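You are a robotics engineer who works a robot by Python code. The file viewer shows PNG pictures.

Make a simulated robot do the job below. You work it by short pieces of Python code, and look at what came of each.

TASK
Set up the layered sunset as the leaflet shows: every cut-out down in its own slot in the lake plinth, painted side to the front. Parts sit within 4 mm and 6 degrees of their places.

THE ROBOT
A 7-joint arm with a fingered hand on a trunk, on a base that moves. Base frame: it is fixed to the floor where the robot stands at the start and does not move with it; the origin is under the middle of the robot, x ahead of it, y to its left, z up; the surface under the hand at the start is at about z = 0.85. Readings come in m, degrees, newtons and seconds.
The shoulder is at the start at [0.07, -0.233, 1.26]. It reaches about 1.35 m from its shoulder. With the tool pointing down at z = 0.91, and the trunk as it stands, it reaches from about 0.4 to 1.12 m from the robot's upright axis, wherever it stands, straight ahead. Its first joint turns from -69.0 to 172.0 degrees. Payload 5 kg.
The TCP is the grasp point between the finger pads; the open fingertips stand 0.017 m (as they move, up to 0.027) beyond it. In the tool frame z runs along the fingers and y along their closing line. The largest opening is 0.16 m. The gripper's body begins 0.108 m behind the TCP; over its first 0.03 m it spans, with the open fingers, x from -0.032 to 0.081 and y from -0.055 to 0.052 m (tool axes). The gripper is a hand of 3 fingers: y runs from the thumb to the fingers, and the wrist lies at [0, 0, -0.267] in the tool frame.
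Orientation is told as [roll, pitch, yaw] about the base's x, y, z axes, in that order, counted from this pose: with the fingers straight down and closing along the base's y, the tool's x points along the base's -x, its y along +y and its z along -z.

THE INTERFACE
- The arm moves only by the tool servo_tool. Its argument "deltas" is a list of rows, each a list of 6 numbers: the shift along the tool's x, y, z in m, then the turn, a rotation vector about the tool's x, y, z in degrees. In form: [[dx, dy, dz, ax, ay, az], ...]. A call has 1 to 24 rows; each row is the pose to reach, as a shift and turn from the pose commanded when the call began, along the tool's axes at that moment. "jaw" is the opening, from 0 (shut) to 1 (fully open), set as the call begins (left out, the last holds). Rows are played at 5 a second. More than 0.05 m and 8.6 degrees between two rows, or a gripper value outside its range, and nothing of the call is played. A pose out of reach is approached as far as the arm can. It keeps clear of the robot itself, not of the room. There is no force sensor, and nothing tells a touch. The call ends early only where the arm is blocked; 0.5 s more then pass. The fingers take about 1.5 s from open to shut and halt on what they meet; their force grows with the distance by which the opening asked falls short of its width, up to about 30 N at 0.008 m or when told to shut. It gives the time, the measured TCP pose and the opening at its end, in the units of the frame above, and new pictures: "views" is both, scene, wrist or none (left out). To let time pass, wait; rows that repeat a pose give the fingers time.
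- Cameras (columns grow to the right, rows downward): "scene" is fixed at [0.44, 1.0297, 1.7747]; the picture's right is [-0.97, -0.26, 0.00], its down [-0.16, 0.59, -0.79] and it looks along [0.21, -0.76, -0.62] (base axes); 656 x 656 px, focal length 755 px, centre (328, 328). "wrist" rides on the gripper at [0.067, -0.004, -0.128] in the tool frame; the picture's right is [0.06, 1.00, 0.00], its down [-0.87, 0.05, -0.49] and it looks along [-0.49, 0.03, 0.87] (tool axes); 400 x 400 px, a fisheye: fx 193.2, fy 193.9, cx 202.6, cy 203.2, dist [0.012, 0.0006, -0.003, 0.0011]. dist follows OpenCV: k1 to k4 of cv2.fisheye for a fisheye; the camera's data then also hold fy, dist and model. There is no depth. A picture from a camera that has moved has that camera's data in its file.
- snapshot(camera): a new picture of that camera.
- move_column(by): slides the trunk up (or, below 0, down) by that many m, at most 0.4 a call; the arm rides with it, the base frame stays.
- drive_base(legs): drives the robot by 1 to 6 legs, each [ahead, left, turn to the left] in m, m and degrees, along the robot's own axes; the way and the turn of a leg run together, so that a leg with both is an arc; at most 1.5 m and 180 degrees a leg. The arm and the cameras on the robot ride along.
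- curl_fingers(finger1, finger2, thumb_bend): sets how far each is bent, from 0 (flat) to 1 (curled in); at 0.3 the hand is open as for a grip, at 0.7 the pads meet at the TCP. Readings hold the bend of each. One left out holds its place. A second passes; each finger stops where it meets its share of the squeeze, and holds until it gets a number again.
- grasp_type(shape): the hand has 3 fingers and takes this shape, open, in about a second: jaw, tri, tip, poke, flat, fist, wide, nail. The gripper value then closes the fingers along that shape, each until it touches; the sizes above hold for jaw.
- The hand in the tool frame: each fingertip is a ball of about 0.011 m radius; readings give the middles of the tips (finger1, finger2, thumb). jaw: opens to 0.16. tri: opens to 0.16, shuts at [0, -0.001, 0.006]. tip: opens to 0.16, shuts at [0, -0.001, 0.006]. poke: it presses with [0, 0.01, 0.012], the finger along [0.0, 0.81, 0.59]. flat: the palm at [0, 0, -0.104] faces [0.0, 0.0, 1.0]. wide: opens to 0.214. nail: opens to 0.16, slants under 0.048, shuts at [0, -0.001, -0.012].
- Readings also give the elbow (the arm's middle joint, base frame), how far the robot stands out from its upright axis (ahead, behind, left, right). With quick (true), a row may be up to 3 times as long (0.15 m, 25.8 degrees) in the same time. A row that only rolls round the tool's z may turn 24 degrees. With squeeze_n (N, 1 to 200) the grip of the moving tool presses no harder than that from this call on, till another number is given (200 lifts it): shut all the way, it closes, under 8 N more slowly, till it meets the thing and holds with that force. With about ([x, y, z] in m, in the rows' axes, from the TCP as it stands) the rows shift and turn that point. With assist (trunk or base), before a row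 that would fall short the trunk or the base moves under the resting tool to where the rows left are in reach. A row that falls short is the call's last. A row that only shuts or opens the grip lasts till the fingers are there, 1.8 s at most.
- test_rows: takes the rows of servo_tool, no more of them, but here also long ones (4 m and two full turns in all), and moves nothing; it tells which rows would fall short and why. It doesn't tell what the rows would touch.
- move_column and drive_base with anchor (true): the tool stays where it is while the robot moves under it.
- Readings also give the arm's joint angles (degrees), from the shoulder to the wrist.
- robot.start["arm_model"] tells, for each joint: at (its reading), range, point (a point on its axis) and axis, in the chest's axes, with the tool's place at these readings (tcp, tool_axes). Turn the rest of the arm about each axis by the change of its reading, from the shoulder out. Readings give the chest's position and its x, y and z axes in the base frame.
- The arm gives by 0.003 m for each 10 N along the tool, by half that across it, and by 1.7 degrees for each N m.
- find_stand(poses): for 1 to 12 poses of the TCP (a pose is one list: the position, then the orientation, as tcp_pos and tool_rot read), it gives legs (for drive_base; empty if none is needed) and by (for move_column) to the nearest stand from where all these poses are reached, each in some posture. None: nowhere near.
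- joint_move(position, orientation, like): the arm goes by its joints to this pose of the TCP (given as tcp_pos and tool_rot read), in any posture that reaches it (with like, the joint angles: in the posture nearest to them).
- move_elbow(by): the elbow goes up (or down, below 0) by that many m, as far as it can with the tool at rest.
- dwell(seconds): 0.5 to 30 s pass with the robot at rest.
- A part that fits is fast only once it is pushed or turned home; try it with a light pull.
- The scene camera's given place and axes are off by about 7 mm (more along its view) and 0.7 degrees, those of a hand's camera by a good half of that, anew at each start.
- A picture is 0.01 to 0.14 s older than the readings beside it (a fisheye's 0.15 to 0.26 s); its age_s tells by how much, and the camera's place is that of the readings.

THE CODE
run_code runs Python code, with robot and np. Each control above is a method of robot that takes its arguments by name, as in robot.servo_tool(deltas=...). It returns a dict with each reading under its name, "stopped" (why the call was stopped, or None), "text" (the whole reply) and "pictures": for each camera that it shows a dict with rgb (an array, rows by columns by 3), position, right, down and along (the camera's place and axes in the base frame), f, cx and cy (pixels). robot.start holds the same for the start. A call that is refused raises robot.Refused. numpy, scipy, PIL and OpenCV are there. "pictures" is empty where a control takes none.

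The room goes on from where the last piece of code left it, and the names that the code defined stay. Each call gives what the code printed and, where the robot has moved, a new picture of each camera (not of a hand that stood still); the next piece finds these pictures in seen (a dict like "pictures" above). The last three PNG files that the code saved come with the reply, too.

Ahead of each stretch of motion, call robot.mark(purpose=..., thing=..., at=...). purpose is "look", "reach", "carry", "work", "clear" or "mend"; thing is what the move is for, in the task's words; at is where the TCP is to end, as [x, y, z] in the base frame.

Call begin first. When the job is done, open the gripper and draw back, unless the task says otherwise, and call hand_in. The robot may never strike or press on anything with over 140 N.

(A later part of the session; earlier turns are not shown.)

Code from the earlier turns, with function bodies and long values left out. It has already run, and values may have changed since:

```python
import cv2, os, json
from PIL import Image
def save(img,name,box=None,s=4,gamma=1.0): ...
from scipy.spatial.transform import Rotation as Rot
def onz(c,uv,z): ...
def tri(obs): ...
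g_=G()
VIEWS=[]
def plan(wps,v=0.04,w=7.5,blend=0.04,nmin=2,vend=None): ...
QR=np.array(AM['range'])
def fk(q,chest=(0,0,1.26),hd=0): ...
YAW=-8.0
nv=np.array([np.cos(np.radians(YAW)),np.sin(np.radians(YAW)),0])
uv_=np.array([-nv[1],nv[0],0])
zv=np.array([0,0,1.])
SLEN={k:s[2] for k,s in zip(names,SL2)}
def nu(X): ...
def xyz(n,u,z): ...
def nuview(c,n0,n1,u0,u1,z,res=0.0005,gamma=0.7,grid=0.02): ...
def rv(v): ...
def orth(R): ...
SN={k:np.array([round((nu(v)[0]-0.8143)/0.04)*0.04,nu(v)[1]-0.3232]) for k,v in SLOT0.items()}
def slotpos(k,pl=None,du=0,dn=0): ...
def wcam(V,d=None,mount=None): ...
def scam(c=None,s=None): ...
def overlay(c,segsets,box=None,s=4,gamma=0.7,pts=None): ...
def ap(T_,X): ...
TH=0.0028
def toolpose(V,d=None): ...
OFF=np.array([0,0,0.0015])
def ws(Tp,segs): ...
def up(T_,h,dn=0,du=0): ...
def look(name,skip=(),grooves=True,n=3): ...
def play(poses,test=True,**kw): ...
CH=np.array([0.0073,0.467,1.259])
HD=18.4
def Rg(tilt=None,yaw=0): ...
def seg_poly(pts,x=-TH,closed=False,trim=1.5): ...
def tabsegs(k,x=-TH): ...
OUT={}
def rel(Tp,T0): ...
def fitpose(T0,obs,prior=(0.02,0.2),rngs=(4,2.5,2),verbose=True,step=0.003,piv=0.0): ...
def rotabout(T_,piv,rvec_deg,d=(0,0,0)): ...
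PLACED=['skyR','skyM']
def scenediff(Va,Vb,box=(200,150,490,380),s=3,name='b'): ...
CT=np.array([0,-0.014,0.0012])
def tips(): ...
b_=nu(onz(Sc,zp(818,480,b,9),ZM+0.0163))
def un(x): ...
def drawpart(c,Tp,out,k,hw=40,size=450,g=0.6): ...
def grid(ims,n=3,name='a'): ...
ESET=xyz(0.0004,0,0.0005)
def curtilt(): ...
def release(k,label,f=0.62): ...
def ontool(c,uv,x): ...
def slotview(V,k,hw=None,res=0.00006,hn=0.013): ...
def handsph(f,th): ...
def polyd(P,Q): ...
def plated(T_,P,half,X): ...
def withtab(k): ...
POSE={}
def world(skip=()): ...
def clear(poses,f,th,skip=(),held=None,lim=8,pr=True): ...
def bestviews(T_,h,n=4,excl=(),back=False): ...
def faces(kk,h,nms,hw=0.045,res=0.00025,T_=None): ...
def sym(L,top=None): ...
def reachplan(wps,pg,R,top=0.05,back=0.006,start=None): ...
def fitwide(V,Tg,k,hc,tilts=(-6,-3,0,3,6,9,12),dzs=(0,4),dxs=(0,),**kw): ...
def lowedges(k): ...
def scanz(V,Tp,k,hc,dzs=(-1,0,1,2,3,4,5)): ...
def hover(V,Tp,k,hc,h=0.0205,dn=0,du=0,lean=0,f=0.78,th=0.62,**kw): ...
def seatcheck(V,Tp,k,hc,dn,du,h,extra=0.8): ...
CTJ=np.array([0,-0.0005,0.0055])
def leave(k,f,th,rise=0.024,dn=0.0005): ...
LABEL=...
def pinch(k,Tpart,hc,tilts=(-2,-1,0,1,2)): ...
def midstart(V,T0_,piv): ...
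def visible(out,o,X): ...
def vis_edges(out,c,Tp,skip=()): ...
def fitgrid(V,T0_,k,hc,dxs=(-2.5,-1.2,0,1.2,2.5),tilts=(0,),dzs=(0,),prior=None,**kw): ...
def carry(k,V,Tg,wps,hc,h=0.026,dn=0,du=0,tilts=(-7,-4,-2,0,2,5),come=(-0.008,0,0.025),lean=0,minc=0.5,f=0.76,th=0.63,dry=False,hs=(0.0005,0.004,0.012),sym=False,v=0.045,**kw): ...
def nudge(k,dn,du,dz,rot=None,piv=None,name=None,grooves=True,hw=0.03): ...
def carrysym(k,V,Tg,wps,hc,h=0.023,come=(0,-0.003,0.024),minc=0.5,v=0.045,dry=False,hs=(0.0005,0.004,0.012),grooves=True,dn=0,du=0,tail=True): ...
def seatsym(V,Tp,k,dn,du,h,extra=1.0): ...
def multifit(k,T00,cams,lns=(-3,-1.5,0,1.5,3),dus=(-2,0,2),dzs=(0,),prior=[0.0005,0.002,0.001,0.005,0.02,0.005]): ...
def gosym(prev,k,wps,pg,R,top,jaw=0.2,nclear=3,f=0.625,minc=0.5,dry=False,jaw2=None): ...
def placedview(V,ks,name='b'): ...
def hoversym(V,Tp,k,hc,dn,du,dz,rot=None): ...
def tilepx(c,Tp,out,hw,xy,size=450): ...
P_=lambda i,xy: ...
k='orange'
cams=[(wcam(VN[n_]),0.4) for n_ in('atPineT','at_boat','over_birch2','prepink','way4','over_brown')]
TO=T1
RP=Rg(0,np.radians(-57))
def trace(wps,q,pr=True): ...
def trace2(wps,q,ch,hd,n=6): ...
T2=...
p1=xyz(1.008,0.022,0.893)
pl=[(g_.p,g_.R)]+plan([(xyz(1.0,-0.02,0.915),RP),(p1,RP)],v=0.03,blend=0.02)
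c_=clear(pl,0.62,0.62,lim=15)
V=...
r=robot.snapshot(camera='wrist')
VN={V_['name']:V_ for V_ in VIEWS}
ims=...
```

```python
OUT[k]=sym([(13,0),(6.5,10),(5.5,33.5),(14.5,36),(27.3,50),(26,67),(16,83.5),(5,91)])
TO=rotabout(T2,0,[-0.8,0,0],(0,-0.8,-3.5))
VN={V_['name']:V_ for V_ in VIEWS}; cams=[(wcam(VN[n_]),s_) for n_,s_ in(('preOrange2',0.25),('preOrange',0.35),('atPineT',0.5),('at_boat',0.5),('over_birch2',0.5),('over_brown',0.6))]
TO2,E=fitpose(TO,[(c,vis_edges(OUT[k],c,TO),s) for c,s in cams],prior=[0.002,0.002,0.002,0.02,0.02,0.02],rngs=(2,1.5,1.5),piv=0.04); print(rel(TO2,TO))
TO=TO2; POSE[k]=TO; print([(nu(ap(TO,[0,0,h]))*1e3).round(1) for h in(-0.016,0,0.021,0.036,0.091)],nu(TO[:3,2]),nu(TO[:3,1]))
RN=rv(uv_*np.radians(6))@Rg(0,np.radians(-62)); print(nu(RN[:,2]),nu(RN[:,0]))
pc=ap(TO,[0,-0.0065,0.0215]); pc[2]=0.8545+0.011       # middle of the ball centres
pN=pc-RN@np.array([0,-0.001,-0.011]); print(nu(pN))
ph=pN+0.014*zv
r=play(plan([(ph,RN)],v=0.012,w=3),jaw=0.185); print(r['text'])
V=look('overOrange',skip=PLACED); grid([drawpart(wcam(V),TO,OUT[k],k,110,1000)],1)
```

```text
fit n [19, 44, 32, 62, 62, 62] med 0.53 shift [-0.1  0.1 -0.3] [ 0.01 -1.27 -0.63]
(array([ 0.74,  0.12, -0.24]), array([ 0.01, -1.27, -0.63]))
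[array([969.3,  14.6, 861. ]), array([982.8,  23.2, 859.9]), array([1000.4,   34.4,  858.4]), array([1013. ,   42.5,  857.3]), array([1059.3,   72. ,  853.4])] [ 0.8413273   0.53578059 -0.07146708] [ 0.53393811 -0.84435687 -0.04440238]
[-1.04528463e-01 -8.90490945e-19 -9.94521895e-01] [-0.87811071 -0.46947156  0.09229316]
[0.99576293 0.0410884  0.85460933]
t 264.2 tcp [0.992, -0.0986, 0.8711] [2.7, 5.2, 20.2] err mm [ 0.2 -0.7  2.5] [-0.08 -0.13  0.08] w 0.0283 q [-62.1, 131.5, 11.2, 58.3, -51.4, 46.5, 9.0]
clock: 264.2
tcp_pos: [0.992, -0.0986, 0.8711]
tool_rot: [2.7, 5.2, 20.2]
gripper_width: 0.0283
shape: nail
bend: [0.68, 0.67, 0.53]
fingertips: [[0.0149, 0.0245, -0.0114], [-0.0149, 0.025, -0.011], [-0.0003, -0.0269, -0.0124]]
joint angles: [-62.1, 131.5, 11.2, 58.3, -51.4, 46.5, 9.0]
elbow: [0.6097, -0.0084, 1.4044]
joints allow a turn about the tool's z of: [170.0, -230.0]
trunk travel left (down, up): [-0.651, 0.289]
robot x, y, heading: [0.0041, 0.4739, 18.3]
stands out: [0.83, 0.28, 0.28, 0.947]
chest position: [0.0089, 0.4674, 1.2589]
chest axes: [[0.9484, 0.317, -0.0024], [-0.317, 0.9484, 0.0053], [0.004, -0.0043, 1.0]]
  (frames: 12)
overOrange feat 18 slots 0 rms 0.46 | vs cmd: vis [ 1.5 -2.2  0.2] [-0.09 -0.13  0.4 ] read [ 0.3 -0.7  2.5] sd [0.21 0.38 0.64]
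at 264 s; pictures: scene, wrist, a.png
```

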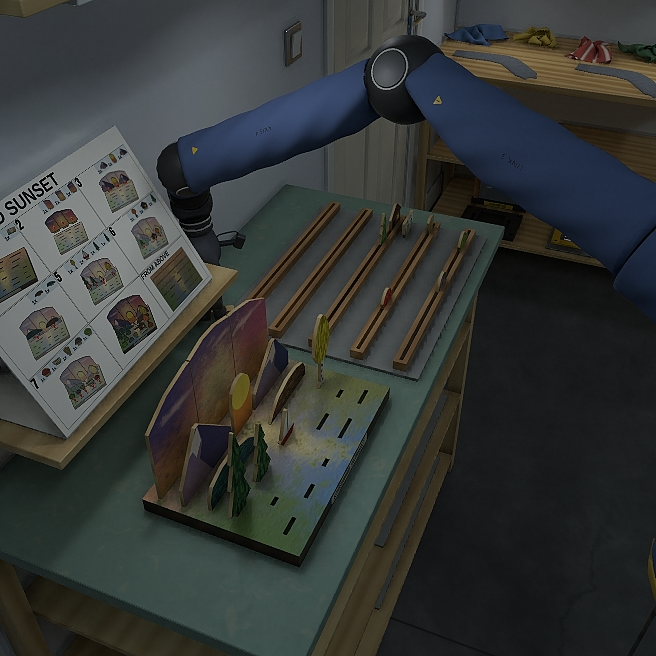

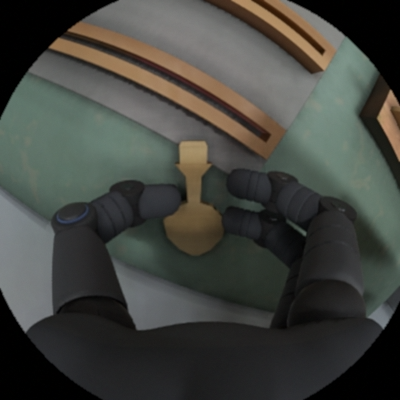

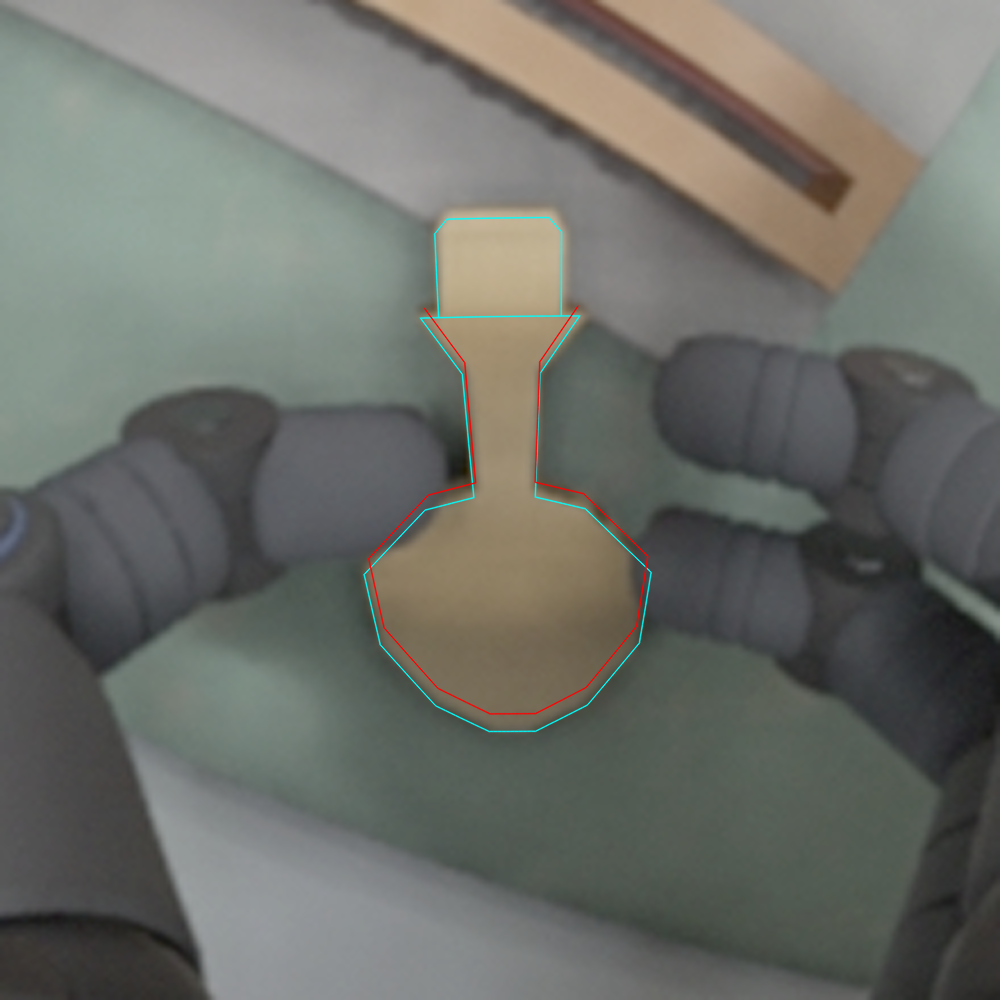

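```python
a=VN['preOrange2']['scene']['rgb']; b=V['scene']['rgb']; c=VN['at_boat']['scene']['rgb']
f=lambda im:cv2.resize((255*(im[100:490,0:290]/255.)**0.7).astype(np.uint8),None,fx=2.3,fy=2.3,interpolation=cv2.INTER_CUBIC)
Image.fromarray(np.hstack([f(c),f(a),f(b)])).save('a.png')
save(b,'b.png',(90,110,270,330),5,0.6)
save(VN['way3']['wrist']['rgb'],'c.png',(150,150,400,320),6,0.7)
```

```text
at 264 s; pictures: b.png, c.png
```

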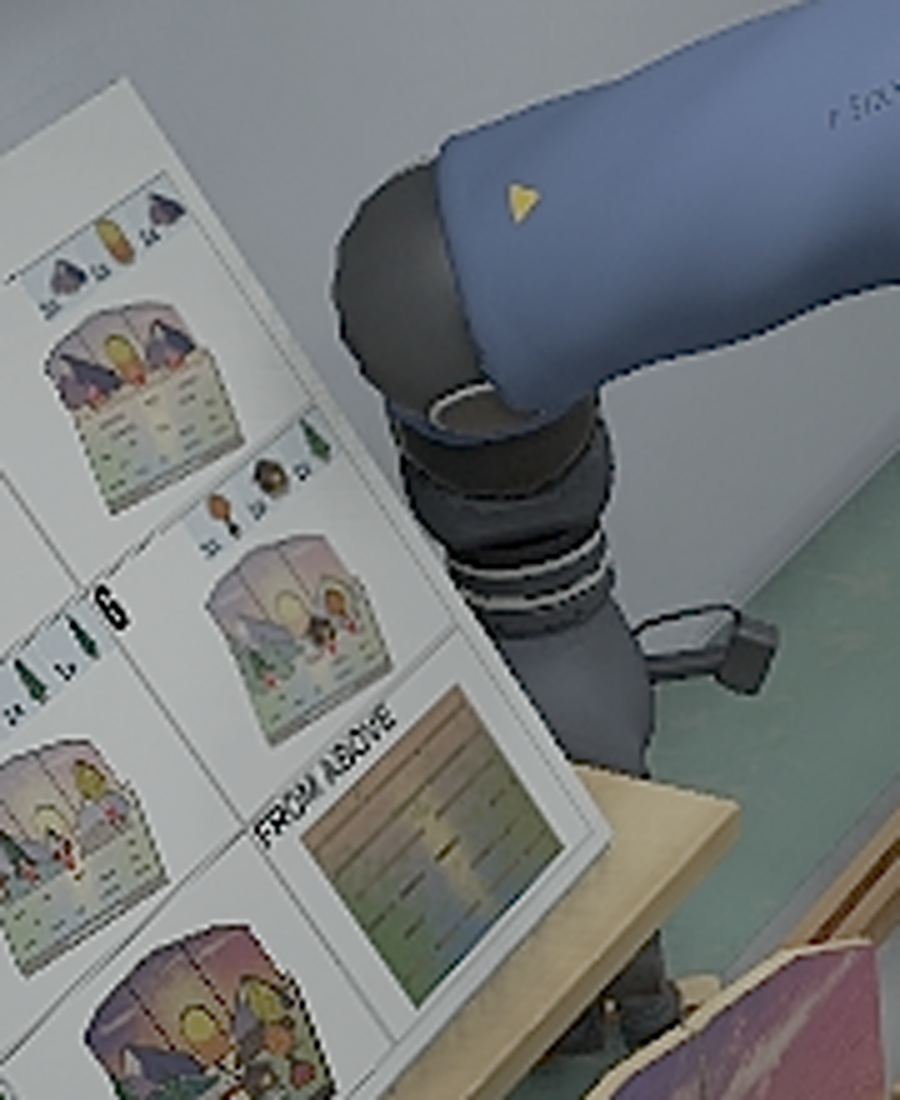

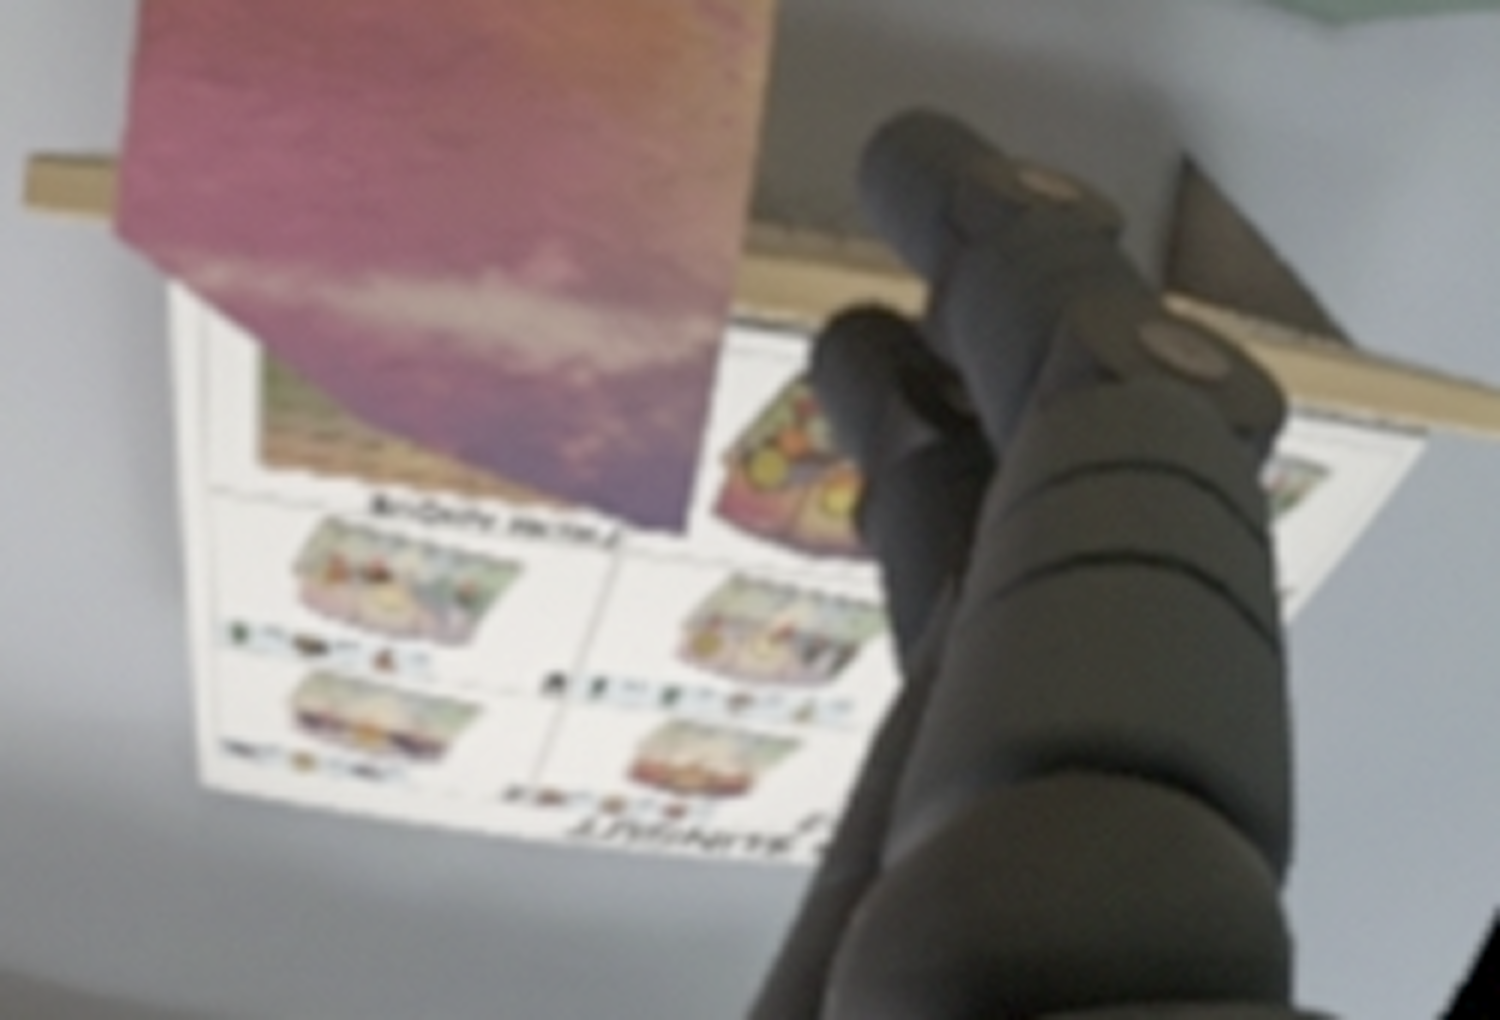

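```python
f=lambda im:cv2.resize((255*(im[110:480,0:270]/255.)**0.7).astype(np.uint8),None,fx=2.5,fy=2.5,interpolation=cv2.INTER_CUBIC)
Image.fromarray(np.hstack([f(c),f(a),f(b)])).save('d.png')
s=scam(b_ if False else V['scene'])
for nm,p_ in(('BR before',(218,283)),('BR after',(212,277.5)),('BL before',(70,438)),('BL after',(67,437))): print(nm,(nu(onz(s,np.array(p_,float),1.016))*1e3).round(0))
w3=wcam(VN['way3']); X,r_=tri([(s,np.array([127,126.])),(w3,np.array([150+203/6,150+783/6]))]); print('TR before',(nu(X)*1e3).round(0),r_,'after at same z',(nu(onz(s,np.array([114.5,126.]),X[2]))*1e3).round(0))
for nm in('preOrange2','overOrange'):
    VV=[v for v in VIEWS if v['name']==nm][0]; r=VV['r']; p_,R_,pts,axs=fk(r['joint angles'],r['chest position'],18.3); print(nm,(nu(p_-VV['p'])*1e3).round(0),[(nu(x)*1e3).round(0).tolist() for x in pts[3:]])
```

```text
BR before [ 917.  139. 1016.]
BR after [ 935.  128. 1016.]
BL before [ 915.  548. 1016.]
BL after [ 920.  548. 1016.]
TR before [1059.  135. 1283.] [array([ 0.1, -0.1]), array([ 0.1, -0.1])] after at same z [1078.  144. 1283.]
preOrange2 [-4. -2. 15.] [[582.0, 41.0, 1431.0], [965.0, 72.0, 1246.0], [1003.0, 24.0, 1175.0], [1003.0, 23.0, 1120.0]]
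overOrange [-5. -2. 11.] [[602.0, 73.0, 1408.0], [982.0, 96.0, 1216.0], [1016.0, 40.0, 1148.0], [1011.0, 40.0, 1093.0]]
at 264 s; pictures: none, as the robot has not moved
```

```python
import inspect, types
names=[k for k,v in globals().items() if isinstance(v,types.FunctionType)]
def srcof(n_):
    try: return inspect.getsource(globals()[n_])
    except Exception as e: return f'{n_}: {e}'
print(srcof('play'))
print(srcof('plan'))
```

```text
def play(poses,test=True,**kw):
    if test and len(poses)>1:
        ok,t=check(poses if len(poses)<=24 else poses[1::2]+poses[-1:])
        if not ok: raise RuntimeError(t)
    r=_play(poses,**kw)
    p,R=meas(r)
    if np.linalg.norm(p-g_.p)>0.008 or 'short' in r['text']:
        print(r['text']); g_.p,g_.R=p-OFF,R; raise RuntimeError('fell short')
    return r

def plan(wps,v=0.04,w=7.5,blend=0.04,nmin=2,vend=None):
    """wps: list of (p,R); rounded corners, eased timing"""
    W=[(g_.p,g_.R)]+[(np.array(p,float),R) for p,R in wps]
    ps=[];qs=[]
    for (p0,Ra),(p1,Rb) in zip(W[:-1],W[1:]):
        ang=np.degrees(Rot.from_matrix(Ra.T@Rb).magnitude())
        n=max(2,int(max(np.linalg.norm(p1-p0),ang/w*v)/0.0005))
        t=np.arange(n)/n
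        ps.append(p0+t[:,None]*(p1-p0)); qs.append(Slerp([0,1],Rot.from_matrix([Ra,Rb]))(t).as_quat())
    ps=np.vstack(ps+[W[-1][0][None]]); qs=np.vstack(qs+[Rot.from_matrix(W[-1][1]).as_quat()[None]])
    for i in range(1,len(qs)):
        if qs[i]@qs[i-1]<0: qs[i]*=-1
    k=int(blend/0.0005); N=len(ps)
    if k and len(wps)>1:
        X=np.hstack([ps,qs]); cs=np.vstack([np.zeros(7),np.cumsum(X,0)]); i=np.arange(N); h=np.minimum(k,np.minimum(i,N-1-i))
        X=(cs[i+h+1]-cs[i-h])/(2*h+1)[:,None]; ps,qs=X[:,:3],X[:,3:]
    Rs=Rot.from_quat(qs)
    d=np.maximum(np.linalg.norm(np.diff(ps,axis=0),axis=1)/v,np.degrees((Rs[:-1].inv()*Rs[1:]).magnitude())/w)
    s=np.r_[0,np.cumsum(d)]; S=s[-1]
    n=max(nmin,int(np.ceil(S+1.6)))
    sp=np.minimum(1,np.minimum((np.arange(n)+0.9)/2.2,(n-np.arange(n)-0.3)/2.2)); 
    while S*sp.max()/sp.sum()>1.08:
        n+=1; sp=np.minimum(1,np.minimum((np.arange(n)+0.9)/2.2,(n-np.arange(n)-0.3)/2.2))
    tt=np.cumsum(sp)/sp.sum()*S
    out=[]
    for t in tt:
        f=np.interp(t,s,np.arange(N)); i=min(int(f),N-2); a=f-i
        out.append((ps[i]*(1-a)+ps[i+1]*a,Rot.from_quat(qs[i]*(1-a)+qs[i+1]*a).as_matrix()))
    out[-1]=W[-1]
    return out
at 264 s; pictures: none, as the robot has not moved
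```

```python
for k in ['orange','cabin','pineS','gbush','rock','reeds','fence','rbush','birch','pineT','pineM','boat']:
    print(k, (nu(slotpos(k))*1e3).round(1), 'SLEN',round(SLEN[k]*1e3,1), [tuple(np.round(p,0)) for p in OUT[k]] if k in OUT else None)
print(CH,HD,YAW,nv,uv_, OFF, ESET, CT, CTJ)
print(g_.last['text'])
print(QR)
V=VIEWS[-1]; print(V['name'])
save(V['scene']['rgb'],'a.png',s=1.6,gamma=0.7); save(V['wrist']['rgb'],'b.png',s=2.6,gamma=0.6)
```

```text
orange [664.9 179.4 877.8] SLEN 20.1 [(np.int64(13), np.int64(0)), (np.float64(6.0), np.float64(10.0)), (np.float64(6.0), np.float64(34.0)), (np.float64(14.0), np.float64(36.0)), (np.float64(27.0), np.float64(50.0)), (np.int64(26), np.int64(67)), (np.float64(16.0), np.float64(84.0)), (np.int64(5), np.int64(91)), (np.int64(-5), np.int64(91)), (np.float64(-16.0), np.float64(84.0)), (np.int64(-26), np.int64(67)), (np.float64(-27.0), np.float64(50.0)), (np.float64(-14.0), np.float64(36.0)), (np.float64(-6.0), np.float64(34.0)), (np.float64(-6.0), np.float64(10.0)), (np.int64(-13), np.int64(0))]
cabin [664.4 253.4 877.8] SLEN 40.5 [(np.int64(27), np.int64(0)), (np.int64(27), np.int64(32)), (np.int64(31), np.int64(33)), (np.int64(4), np.int64(56)), (np.int64(-4), np.int64(56)), (np.int64(-31), np.int64(33)), (np.int64(-27), np.int64(32)), (np.int64(-27), np.int64(0))]
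pineS [663.2 435.1 877.8] SLEN 16.6 [(np.int64(22), np.int64(0)), (np.int64(22), np.int64(6)), (np.int64(10), np.int64(31)), (np.int64(14), np.int64(32)), (np.float64(6.0), np.float64(53.0)), (np.int64(10), np.int64(54)), (np.int64(1), np.int64(77)), (np.int64(-1), np.int64(77)), (np.int64(-10), np.int64(54)), (np.float64(-6.0), np.float64(53.0)), (np.int64(-14), np.int64(32)), (np.int64(-10), np.int64(31)), (np.int64(-22), np.int64(6)), (np.int64(-22), np.int64(0))]
gbush [623.  466.6 877.8] SLEN 32.5 [(np.int64(27), np.int64(0)), (np.int64(28), np.int64(15)), (np.int64(20), np.int64(31)), (np.int64(7), np.int64(39)), (np.int64(-6), np.int64(39)), (np.int64(-19), np.int64(31)), (np.int64(-27), np.int64(15)), (np.int64(-26), np.int64(0))]
rock [623.4 396.7 877.8] SLEN 28.2 [(np.int64(26), np.int64(0)), (np.int64(24), np.int64(8)), (np.int64(14), np.int64(24)), (np.int64(5), np.int64(31)), (np.int64(-9), np.int64(31)), (np.int64(-19), np.int64(25)), (np.int64(-25), np.int64(10)), (np.int64(-23), np.int64(0))]
reeds [623.9 334.6 877.8] SLEN 16.7 [(np.int64(13), np.int64(0)), (np.int64(18), np.int64(35)), (np.int64(7), np.int64(44)), (np.int64(-7), np.int64(44)), (np.int64(-18), np.int64(35)), (np.int64(-13), np.int64(0))]
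fence [624.4 252.8 877.8] SLEN 48.4 [(np.int64(34), np.int64(0)), (np.int64(34), np.int64(30)), (np.int64(-34), np.int64(30)), (np.int64(-34), np.int64(0))]
rbush [624.9 170.9 877.8] SLEN 36.6 [(np.int64(24), np.int64(0)), (np.int64(25), np.int64(15)), (np.int64(16), np.int64(29)), (np.int64(3), np.int64(35)), (np.int64(-9), np.int64(34)), (np.int64(-20), np.int64(26)), (np.int64(-26), np.int64(15)), (np.int64(-23), np.int64(0))]
birch [704.9 170.  877.8] SLEN 24.0 [(np.int64(14), np.int64(0)), (np.int64(14), np.int64(5)), (np.float64(6.0), np.float64(16.0)), (np.float64(6.0), np.float64(57.0)), (np.float64(14.0), np.float64(59.0)), (np.float64(30.0), np.float64(86.0)), (np.float64(29.0), np.float64(116.0)), (np.float64(18.0), np.float64(140.0)), (np.float64(5.0), np.float64(153.0)), (np.float64(-5.0), np.float64(153.0)), (np.float64(-18.0), np.float64(140.0)), (np.float64(-29.0), np.float64(116.0)), (np.float64(-30.0), np.float64(86.0)), (np.float64(-14.0), np.float64(59.0)), (np.float64(-6.0), np.float64(57.0)), (np.float64(-6.0), np.float64(16.0)), (np.int64(-14), np.int64(5)), (np.int64(-14), np.int64(0))]
pineT [703.  469.7 877.8] SLEN 24.8 [(np.int64(14), np.int64(0)), (np.int64(14), np.int64(12)), (np.int64(29), np.int64(13)), (np.int64(13), np.int64(62)), (np.int64(21), np.int64(63)), (np.int64(8), np.int64(110)), (np.int64(13), np.int64(111)), (np.int64(1), np.int64(160)), (np.int64(-1), np.int64(160)), (np.int64(-13), np.int64(111)), (np.int64(-8), np.int64(110)), (np.int64(-21), np.int64(63)), (np.int64(-13), np.int64(62)), (np.int64(-29), np.int64(13)), (np.int64(-14), np.int64(12)), (np.int64(-14), np.int64(0))]
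pineM [703.4 397.6 877.8] SLEN 20.7 [(np.int64(12), np.int64(0)), (np.int64(12), np.int64(8)), (np.int64(25), np.int64(9)), (np.int64(12), np.int64(45)), (np.float64(18.0), np.float64(46.0)), (np.int64(7), np.int64(79)), (np.int64(12), np.int64(80)), (np.int64(1), np.int64(115)), (np.int64(-1), np.int64(115)), (np.int64(-12), np.int64(80)), (np.int64(-7), np.int64(79)), (np.float64(-18.0), np.float64(46.0)), (np.int64(-12), np.int64(45)), (np.int64(-25), np.int64(9)), (np.int64(-12), np.int64(8)), (np.int64(-12), np.int64(0))]
boat [704.  311.8 877.8] SLEN 28.0 [(np.int64(18), np.int64(0)), (np.int64(26), np.int64(11)), (np.float64(20.0), np.float64(11.0)), (np.float64(2.0), np.float64(62.0)), (np.float64(-2.0), np.float64(62.0)), (np.float64(-20.0), np.float64(11.0)), (np.int64(-26), np.int64(11)), (np.int64(-18), np.int64(0))]
[0.0073 0.467  1.259 ] 18.4 -8.0 [ 0.99026807 -0.1391731   0.        ] [0.1391731  0.99026807 0.        ] [0.     0.     0.0015] [ 3.96107227e-04 -5.56692404e-05  5.00000000e-04] [ 0.     -0.014   0.0012] [ 0.     -0.0005  0.0055]
clock: 264.2
tcp_pos: [0.992, -0.0986, 0.8711]
tool_rot: [2.7, 5.2, 20.2]
gripper_width: 0.0283
shape: nail
bend: [0.68, 0.67, 0.53]
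fingertips: [[0.0149, 0.0245, -0.0114], [-0.0149, 0.025, -0.011], [-0.0003, -0.0269, -0.0124]]
joint angles: [-62.1, 131.5, 11.2, 58.3, -51.4, 46.5, 9.0]
elbow: [0.6097, -0.0084, 1.4044]
joints allow a turn about the tool's z of: [170.0, -230.0]
trunk travel left (down, up): [-0.651, 0.289]
robot x, y, heading: [0.0041, 0.4739, 18.3]
stands out: [0.83, 0.28, 0.28, 0.947]
chest position: [0.0089, 0.4674, 1.2589]
chest axes: [[0.9484, 0.317, -0.0024], [-0.317, 0.9484, 0.0053], [0.004, -0.0043, 1.0]]
[[ -66.  170.]
 [ -23.  147.]
 [-147.  147.]
 [   2.  144.]
 [ -84.   84.]
 [-115.  115.]
 [-172.  172.]]
overOrange
at 264 s; pictures: a.png, b.png
```

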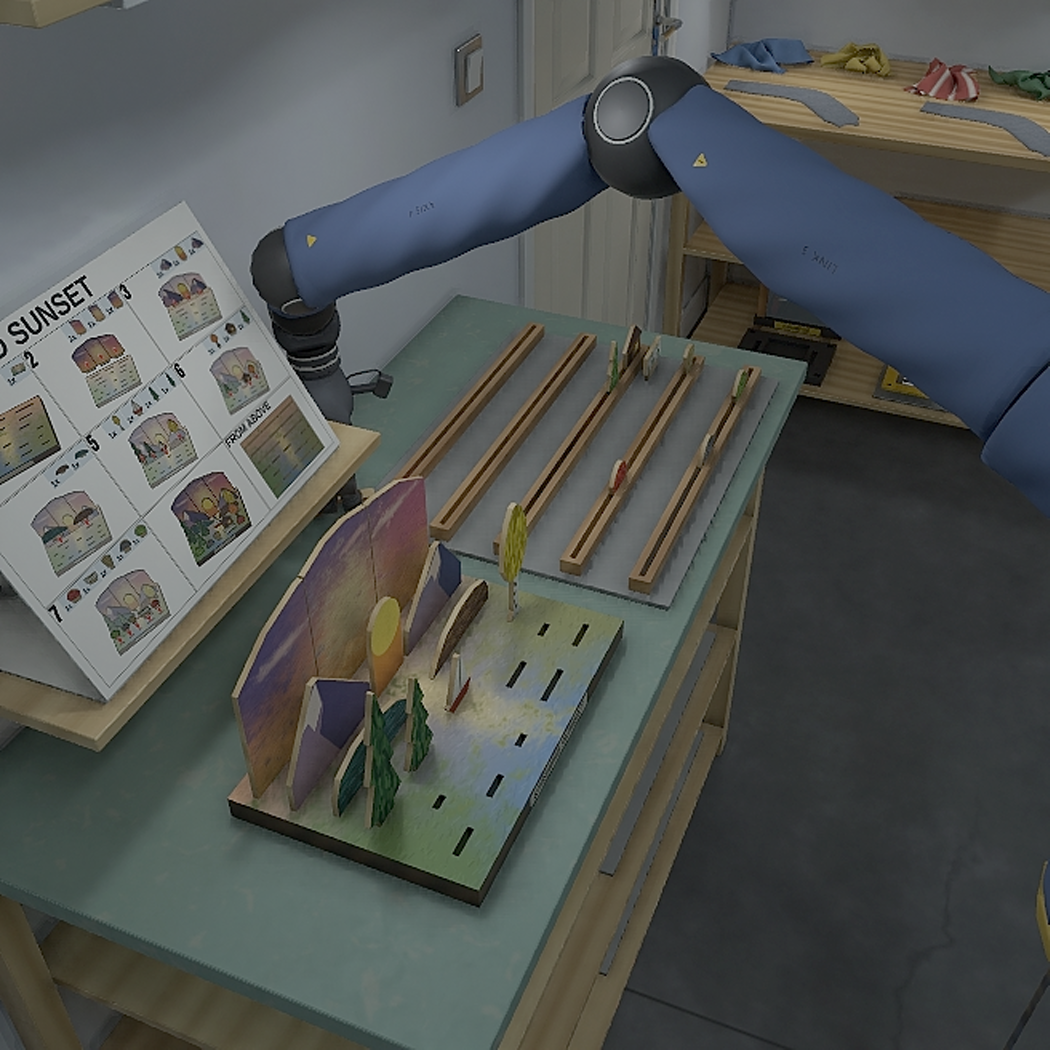

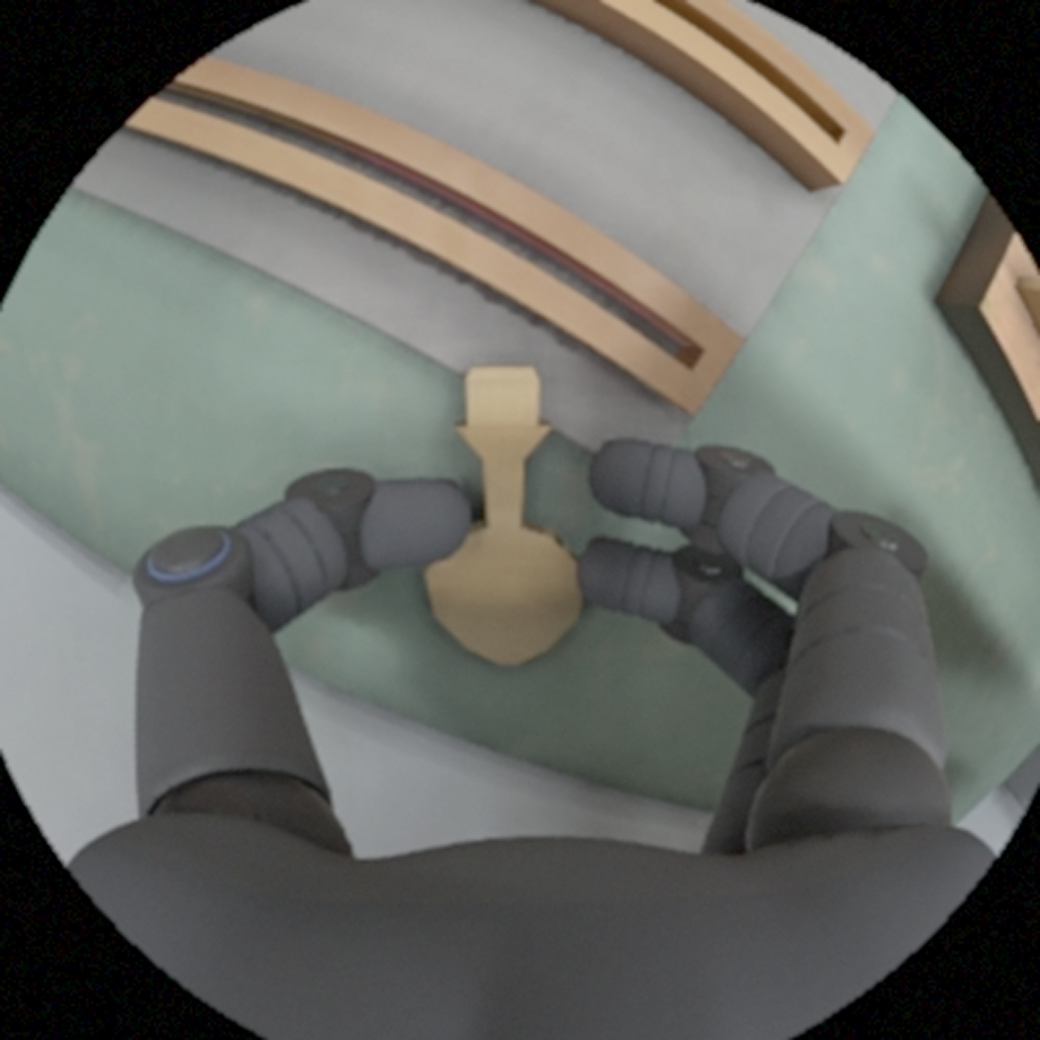

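```python
LE0,LE1=xyz(0.935,0.128,1.016),xyz(1.078,0.144,1.283)
def leafd(X):
    d=LE1-LE0; t=np.clip((X-LE0)@d/(d@d),0,1); return np.linalg.norm(X-(LE0+t*d))*1e3
def ikmin(p,R,q0,chest=None,hd=None,it=30):
    chest=CH if chest is None else chest; hd=HD if hd is None else hd
    q=np.array(q0,float)
    for k in range(it):
        pp,RR,pts,axs=fk(q,chest,hd)
        e=np.r_[p-pp,0.3*Rot.from_matrix(R@RR.T).as_rotvec()]
        J=np.vstack([np.cross(axs,pp-pts).T,0.3*axs.T])
        q=np.clip(q+np.degrees(J.T@np.linalg.solve(J@J.T+1e-5*np.eye(6),e)),QR[:,0],QR[:,1])
    return q,np.linalg.norm(e),pts
qn=np.array(g_.last['joint angles']); CH=np.array(g_.last['chest position']); HD=18.4
q,e,pts=ikmin(g_.p,g_.R,qn); print(q.round(1),e,(nu(pts[3:])*1e3).round(0),leafd(pts[4]))
V=VIEWS[-1]; pv,Rv=toolpose(V); dvis=pv-g_.p; Qv=Rv@g_.R.T; print(nu(dvis)*1e3,Rot.from_matrix(Qv).as_rotvec(degrees=True))
for tn,tu in((0,0),(1.5,0),(2,-1),(2,-2),(3,0),(3,-1),(1,-3),(0,-3)):
    R=rv(np.radians(xyz(tn,tu,0)))@RN
    q,e,pts=ikmin(pN,R,qn)
    tp=pN+dvis+(V['tips']@(Qv@R).T)
    print(tn,tu,q.round(0),(nu(pts[4])*1e3).round(0),'d %.0f'%leafd(pts[4]),'tip bottoms',(tp[:,2]*1e3-11).round(1),'in part',(ap(np.linalg.inv(TO),tp)*1e3).round(1).tolist())
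```

```text
[-64.5 131.9  11.8  56.3 -50.5  48.    9. ] 5.013559285963858e-16 [[ 609.   81. 1394.]
 [ 988.   97. 1201.]
 [1024.   41. 1134.]
 [1018.   41. 1079.]] 57.32224280893634
[ 1.54976956 -2.24581191  0.16827465] [-0.1098013  -0.12046608  0.39866741]
0 0 [-66. 132.  12.  56. -50.  48.   9.] [ 988.   96. 1188.] d 53 tip bottoms [857.6 854.5 854.8] in part [[8.0, -30.6, 8.0], [7.1, -29.0, 37.8], [8.3, 21.7, 19.6]]
1.5 0 [-66. 131.  13.  56. -49.  49.   9.] [ 988.   89. 1188.] d 60 tip bottoms [858.  855.3 854.2] in part [[8.3, -30.3, 7.8], [7.8, -28.8, 37.6], [7.7, 22.0, 19.5]]
2 -1 [-65. 130.  13.  57. -49.  47.   9.] [ 983.   84. 1190.] d 66 tip bottoms [857.7 855.6 854.2] in part [[8.0, -30.3, 7.6], [8.1, -28.8, 37.3], [7.7, 22.0, 19.3]]
2 -2 [-64. 129.  14.  58. -48.  45.  10.] [ 978.   82. 1191.] d 71 tip bottoms [857.3 855.6 854.5] in part [[7.6, -30.4, 7.4], [8.1, -28.9, 37.2], [8.0, 21.9, 19.1]]
3 0 [-66. 131.  13.  55. -49.  50.   9.] [ 987.   81. 1188.] d 66 tip bottoms [858.4 856.  853.6] in part [[8.7, -30.0, 7.6], [8.6, -28.6, 37.3], [7.1, 22.3, 19.4]]
3 -1 [-65. 130.  14.  57. -48.  48.   9.] [ 983.   79. 1190.] d 71 tip bottoms [858.  856.1 853.8] in part [[8.3, -30.1, 7.4], [8.6, -28.7, 37.2], [7.3, 22.2, 19.2]]
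1 -3 [-63. 129.  14.  60. -48.  43.  11.] [ 973.   85. 1193.] d 72 tip bottoms [856.6 855.2 855.1] in part [[6.9, -30.7, 7.4], [7.6, -29.2, 37.1], [8.6, 21.6, 19.0]]
0 -3 [-63. 130.  14.  60. -49.  42.  11.] [ 974.   91. 1193.] d 68 tip bottoms [856.4 854.6 855.6] in part [[6.7, -30.9, 7.5], [7.1, -29.3, 37.3], [9.0, 21.4, 19.1]]
at 264 s; pictures: none, as the robot has not moved
```

```python
RN2=rv(np.radians(xyz(1.6,-1.6,0)))@RN
pN2=pN-0.002*TO[:3,2]-0.002*TO[:3,1]; pN2[2]=pN[2]-0.0013
robot.mark(purpose='reach',thing=LABEL['orange'],at=pN2.tolist())
Rh=orth(0.25*RN+0.75*RN2)
pl=[(pN2+0.012*zv,Rh),(pN2+0.007*zv,RN2),(pN2+0.003*zv,RN2),(pN2+0.0008*zv,RN2),(pN2,RN2)]
play(pl); tips()
V=look('atOrange',skip=PLACED)
pv,Rv=toolpose(V); tp=pv+V['tips']@Rv.T
print((tp[:,2]*1e3-11).round(1),(ap(np.linalg.inv(TO),tp)*1e3).round(1).tolist())
Image.fromarray(overlay(wcam(V),[ws(TO,seg_poly(OUT['orange'],TH,closed=True,trim=0)+tabsegs('orange',TH))],(110,110,310,310),5,0.6)).save('a.png')
save(V['scene']['rgb'],'b.png',box=(0,100,330,480),s=3,gamma=0.7)
```

```text
t 265.3 tcp [0.99, -0.0956, 0.8549] [3.5, 3.1, 20.3] err mm [0.8 1.3 1.6] [ 0.03 -0.02  0.12] w 0.0287 q [-61.3, 129.1, 12.7, 60.7, -49.6, 43.7, 9.9]
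bend [0.68, 0.67, 0.53] tips [[14.7, 25.7, -11.5], [-14.9, 25.0, -11.0], [-0.3, -26.9, -12.4]]
Traceback (most recent call last):
  File "code42", line 39, in loc
    V['F']=detect(wcam(V),skip,grooves)
           ~~~~~~^^^^^^^^^^^^^^^^^^^^^^
  File "code42", line 22, in detect
    F=_detect(c,skip,False)
  File "code21", line 33, in detect
    X=slotpos(k); near=np.linalg.norm(X-c['position'])<0.24
  File "code13", line 14, in slotpos
    a,b=SN[k]; a=a+dn; b=b*(1+pl[4])+du
        ~~^^^
KeyError: 'save'
at 265 s; pictures: scene, wrist
```

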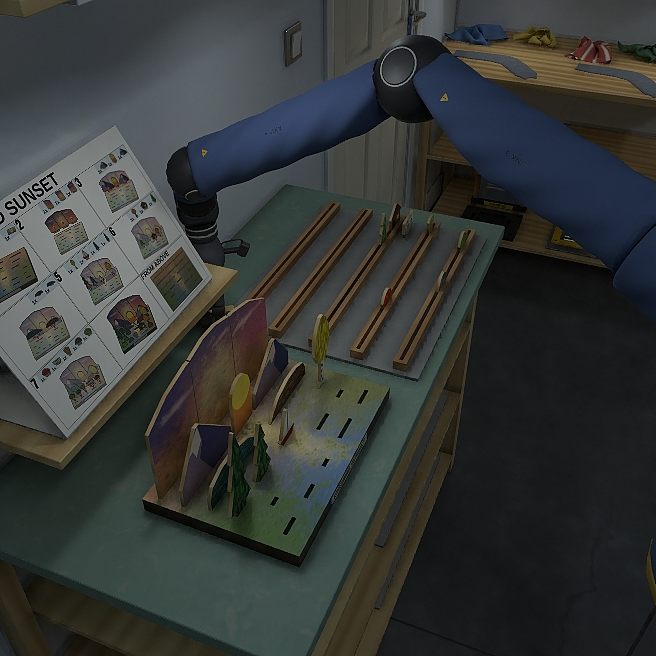

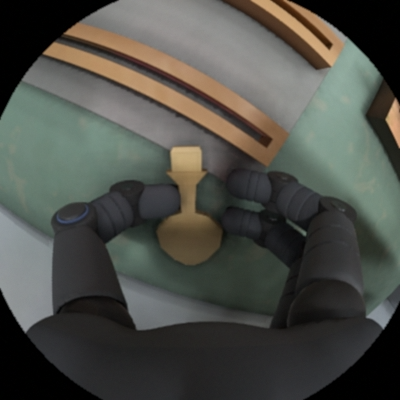

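```python
names=list(SN); print(names, set(SLEN)==set(SN))
VIEWS.pop()
V=look('atOrange',skip=PLACED)
pv,Rv=toolpose(V); tp=pv+V['tips']@Rv.T
print((tp[:,2]*1e3-11).round(1),(ap(np.linalg.inv(TO),tp)*1e3).round(1).tolist())
Image.fromarray(overlay(wcam(V),[ws(TO,seg_poly(OUT['orange'],TH,closed=True,trim=0)+tabsegs('orange',TH))],(110,110,310,310),5,0.6)).save('a.png')
scenediff(VIEWS[-2],V,box=(0,100,330,480),s=3,name='b')
```

```text
['skyL', 'skyM', 'skyR', 'mtnA', 'sun', 'mtnB', 'teal', 'brown', 'pineT', 'pineM', 'boat', 'birch', 'pineS', 'cabin', 'gbush', 'orange', 'rock', 'reeds', 'fence', 'rbush'] True
  (frames: 11)
atOrange feat 16 slots 0 rms 0.24 | vs cmd: vis [0.4 0.4 2.1] [-0.03  0.05  0.05] read [0.7 1.4 1.6] sd [0.2  0.36 0.56]
[858.3 856.1 855.2] [[8.3, -36.5, 6.4], [8.3, -33.7, 35.9], [8.3, 17.0, 17.5]]
at 265 s; pictures: a.png, b.png
```

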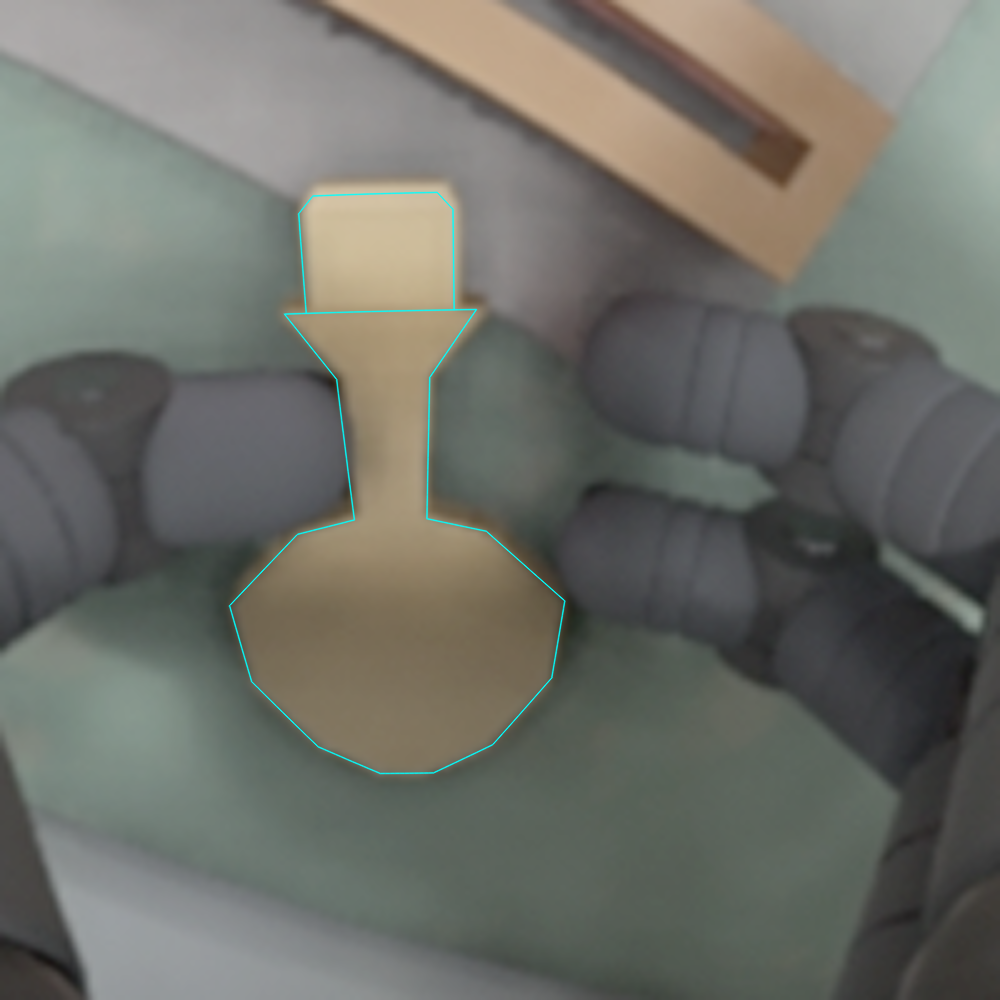

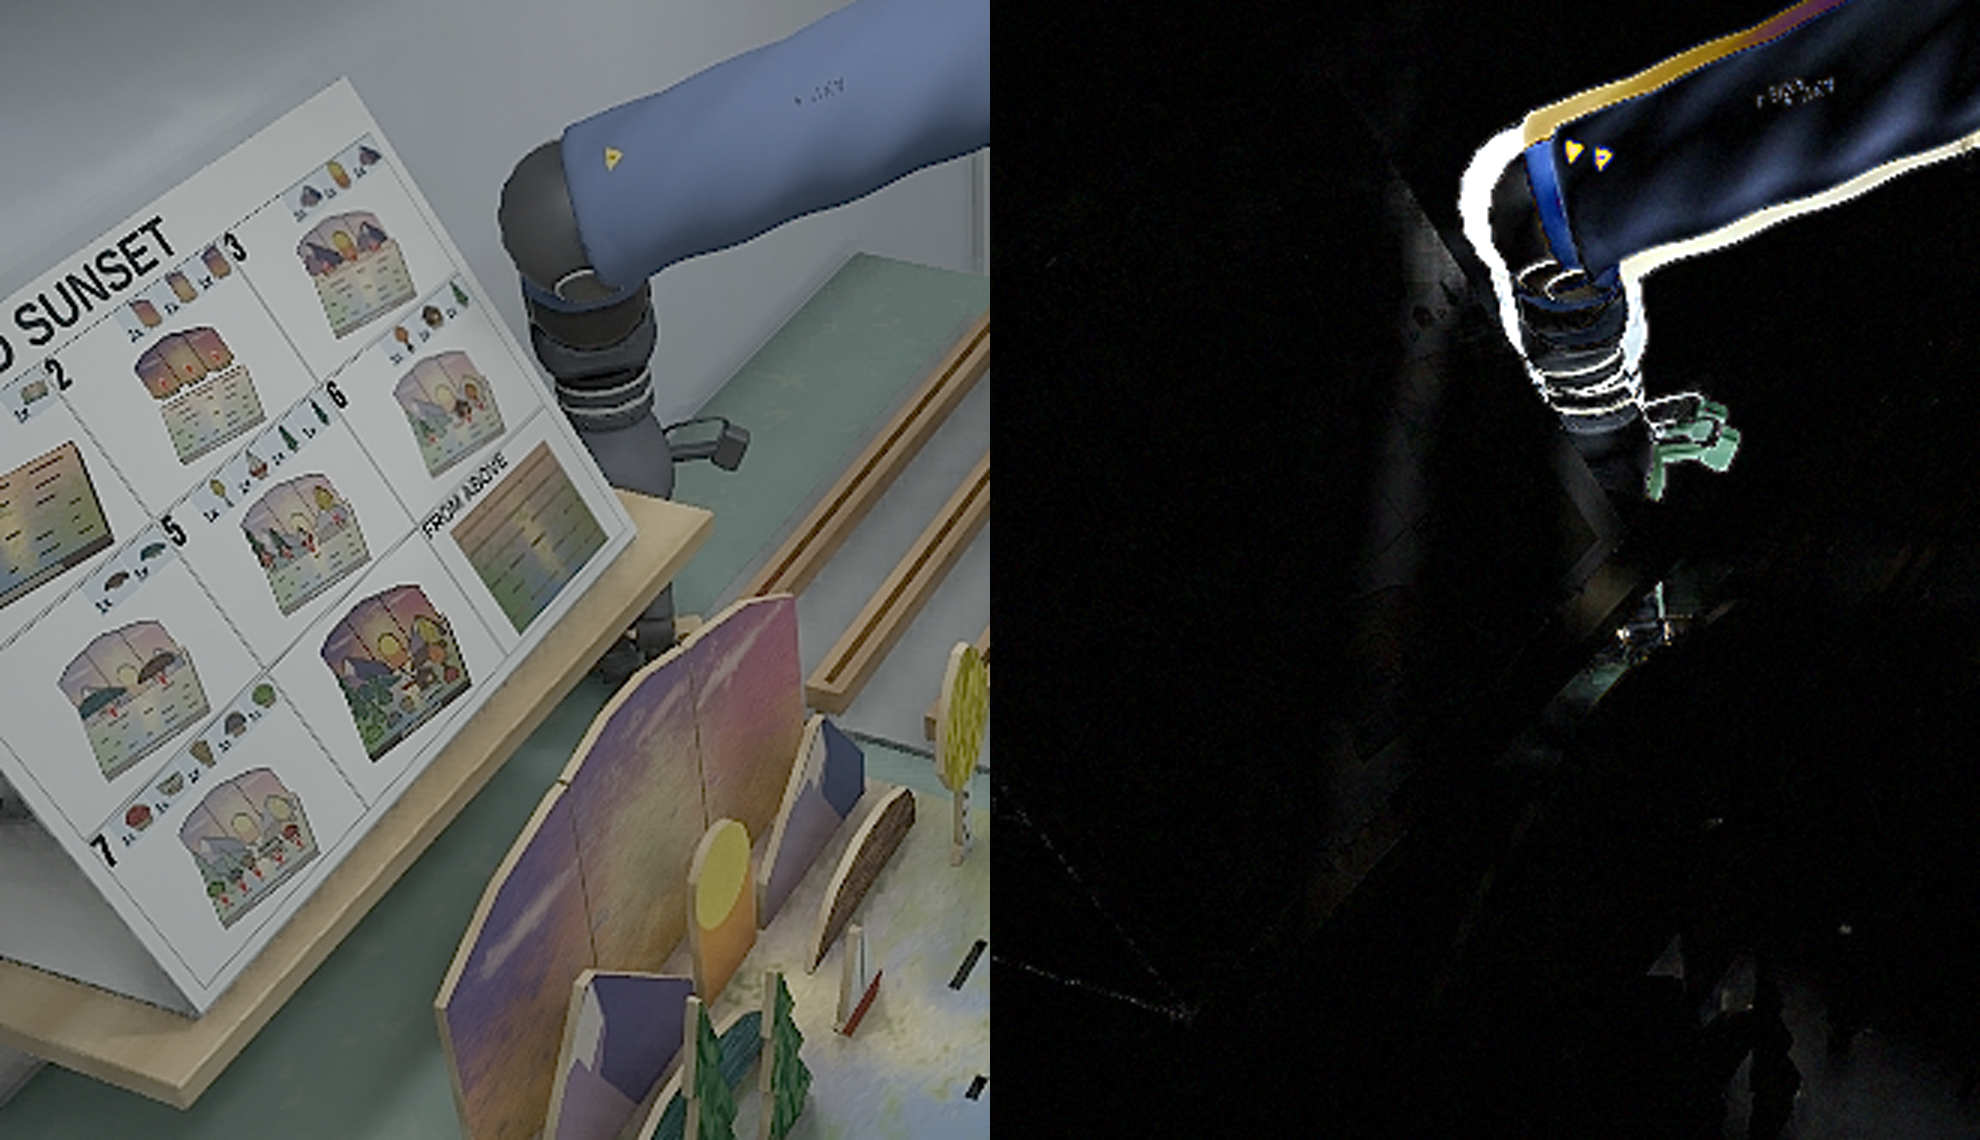

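```python
p1=g_.p+0.003*TO[:3,1]; p1[2]=g_.p[2]-0.001
play([(p1,g_.R)],quiet=True)
play([(p1,g_.R)],jaw=0,squeeze_n=5); tips()
V=look('held_orange0',skip=PLACED)
pv,Rv=toolpose(V); tp=pv+V['tips']@Rv.T
print((tp[:,2]*1e3-11).round(1),(ap(np.linalg.inv(TO),tp)*1e3).round(1).tolist())
Image.fromarray(overlay(wcam(V),[ws(TO,seg_poly(OUT['orange'],TH,closed=True,trim=0)+tabsegs('orange',TH))],(110,110,310,310),5,0.6)).save('a.png')
```

```text
t 267.0 tcp [0.9914, -0.0979, 0.8531] [3.7, 3.2, 20.1] err mm [1.  1.7 0.8] [ 0.18  0.14 -0.09] w 0.0158 q [-61.8, 129.2, 12.6, 60.0, -49.4, 44.1, 9.7]
bend [0.71, 0.72, 0.57] tips [[15.2, 19.1, -11.6], [-14.9, 16.1, -12.0], [0.4, -19.4, -12.7]]
  (frames: 7)
held_orange0 feat 16 slots 0 rms 0.48 | vs cmd: vis [0.2 0.5 1.6] [ 0.08  0.16 -0.03] read [0.8 1.9 0.8] sd [0.16 0.33 0.5 ]
[856.6 855.1 854.4] [[6.9, -27.1, 5.4], [7.8, -21.9, 35.2], [7.3, 12.4, 17.3]]
at 267 s; pictures: scene, wrist, a.png
```

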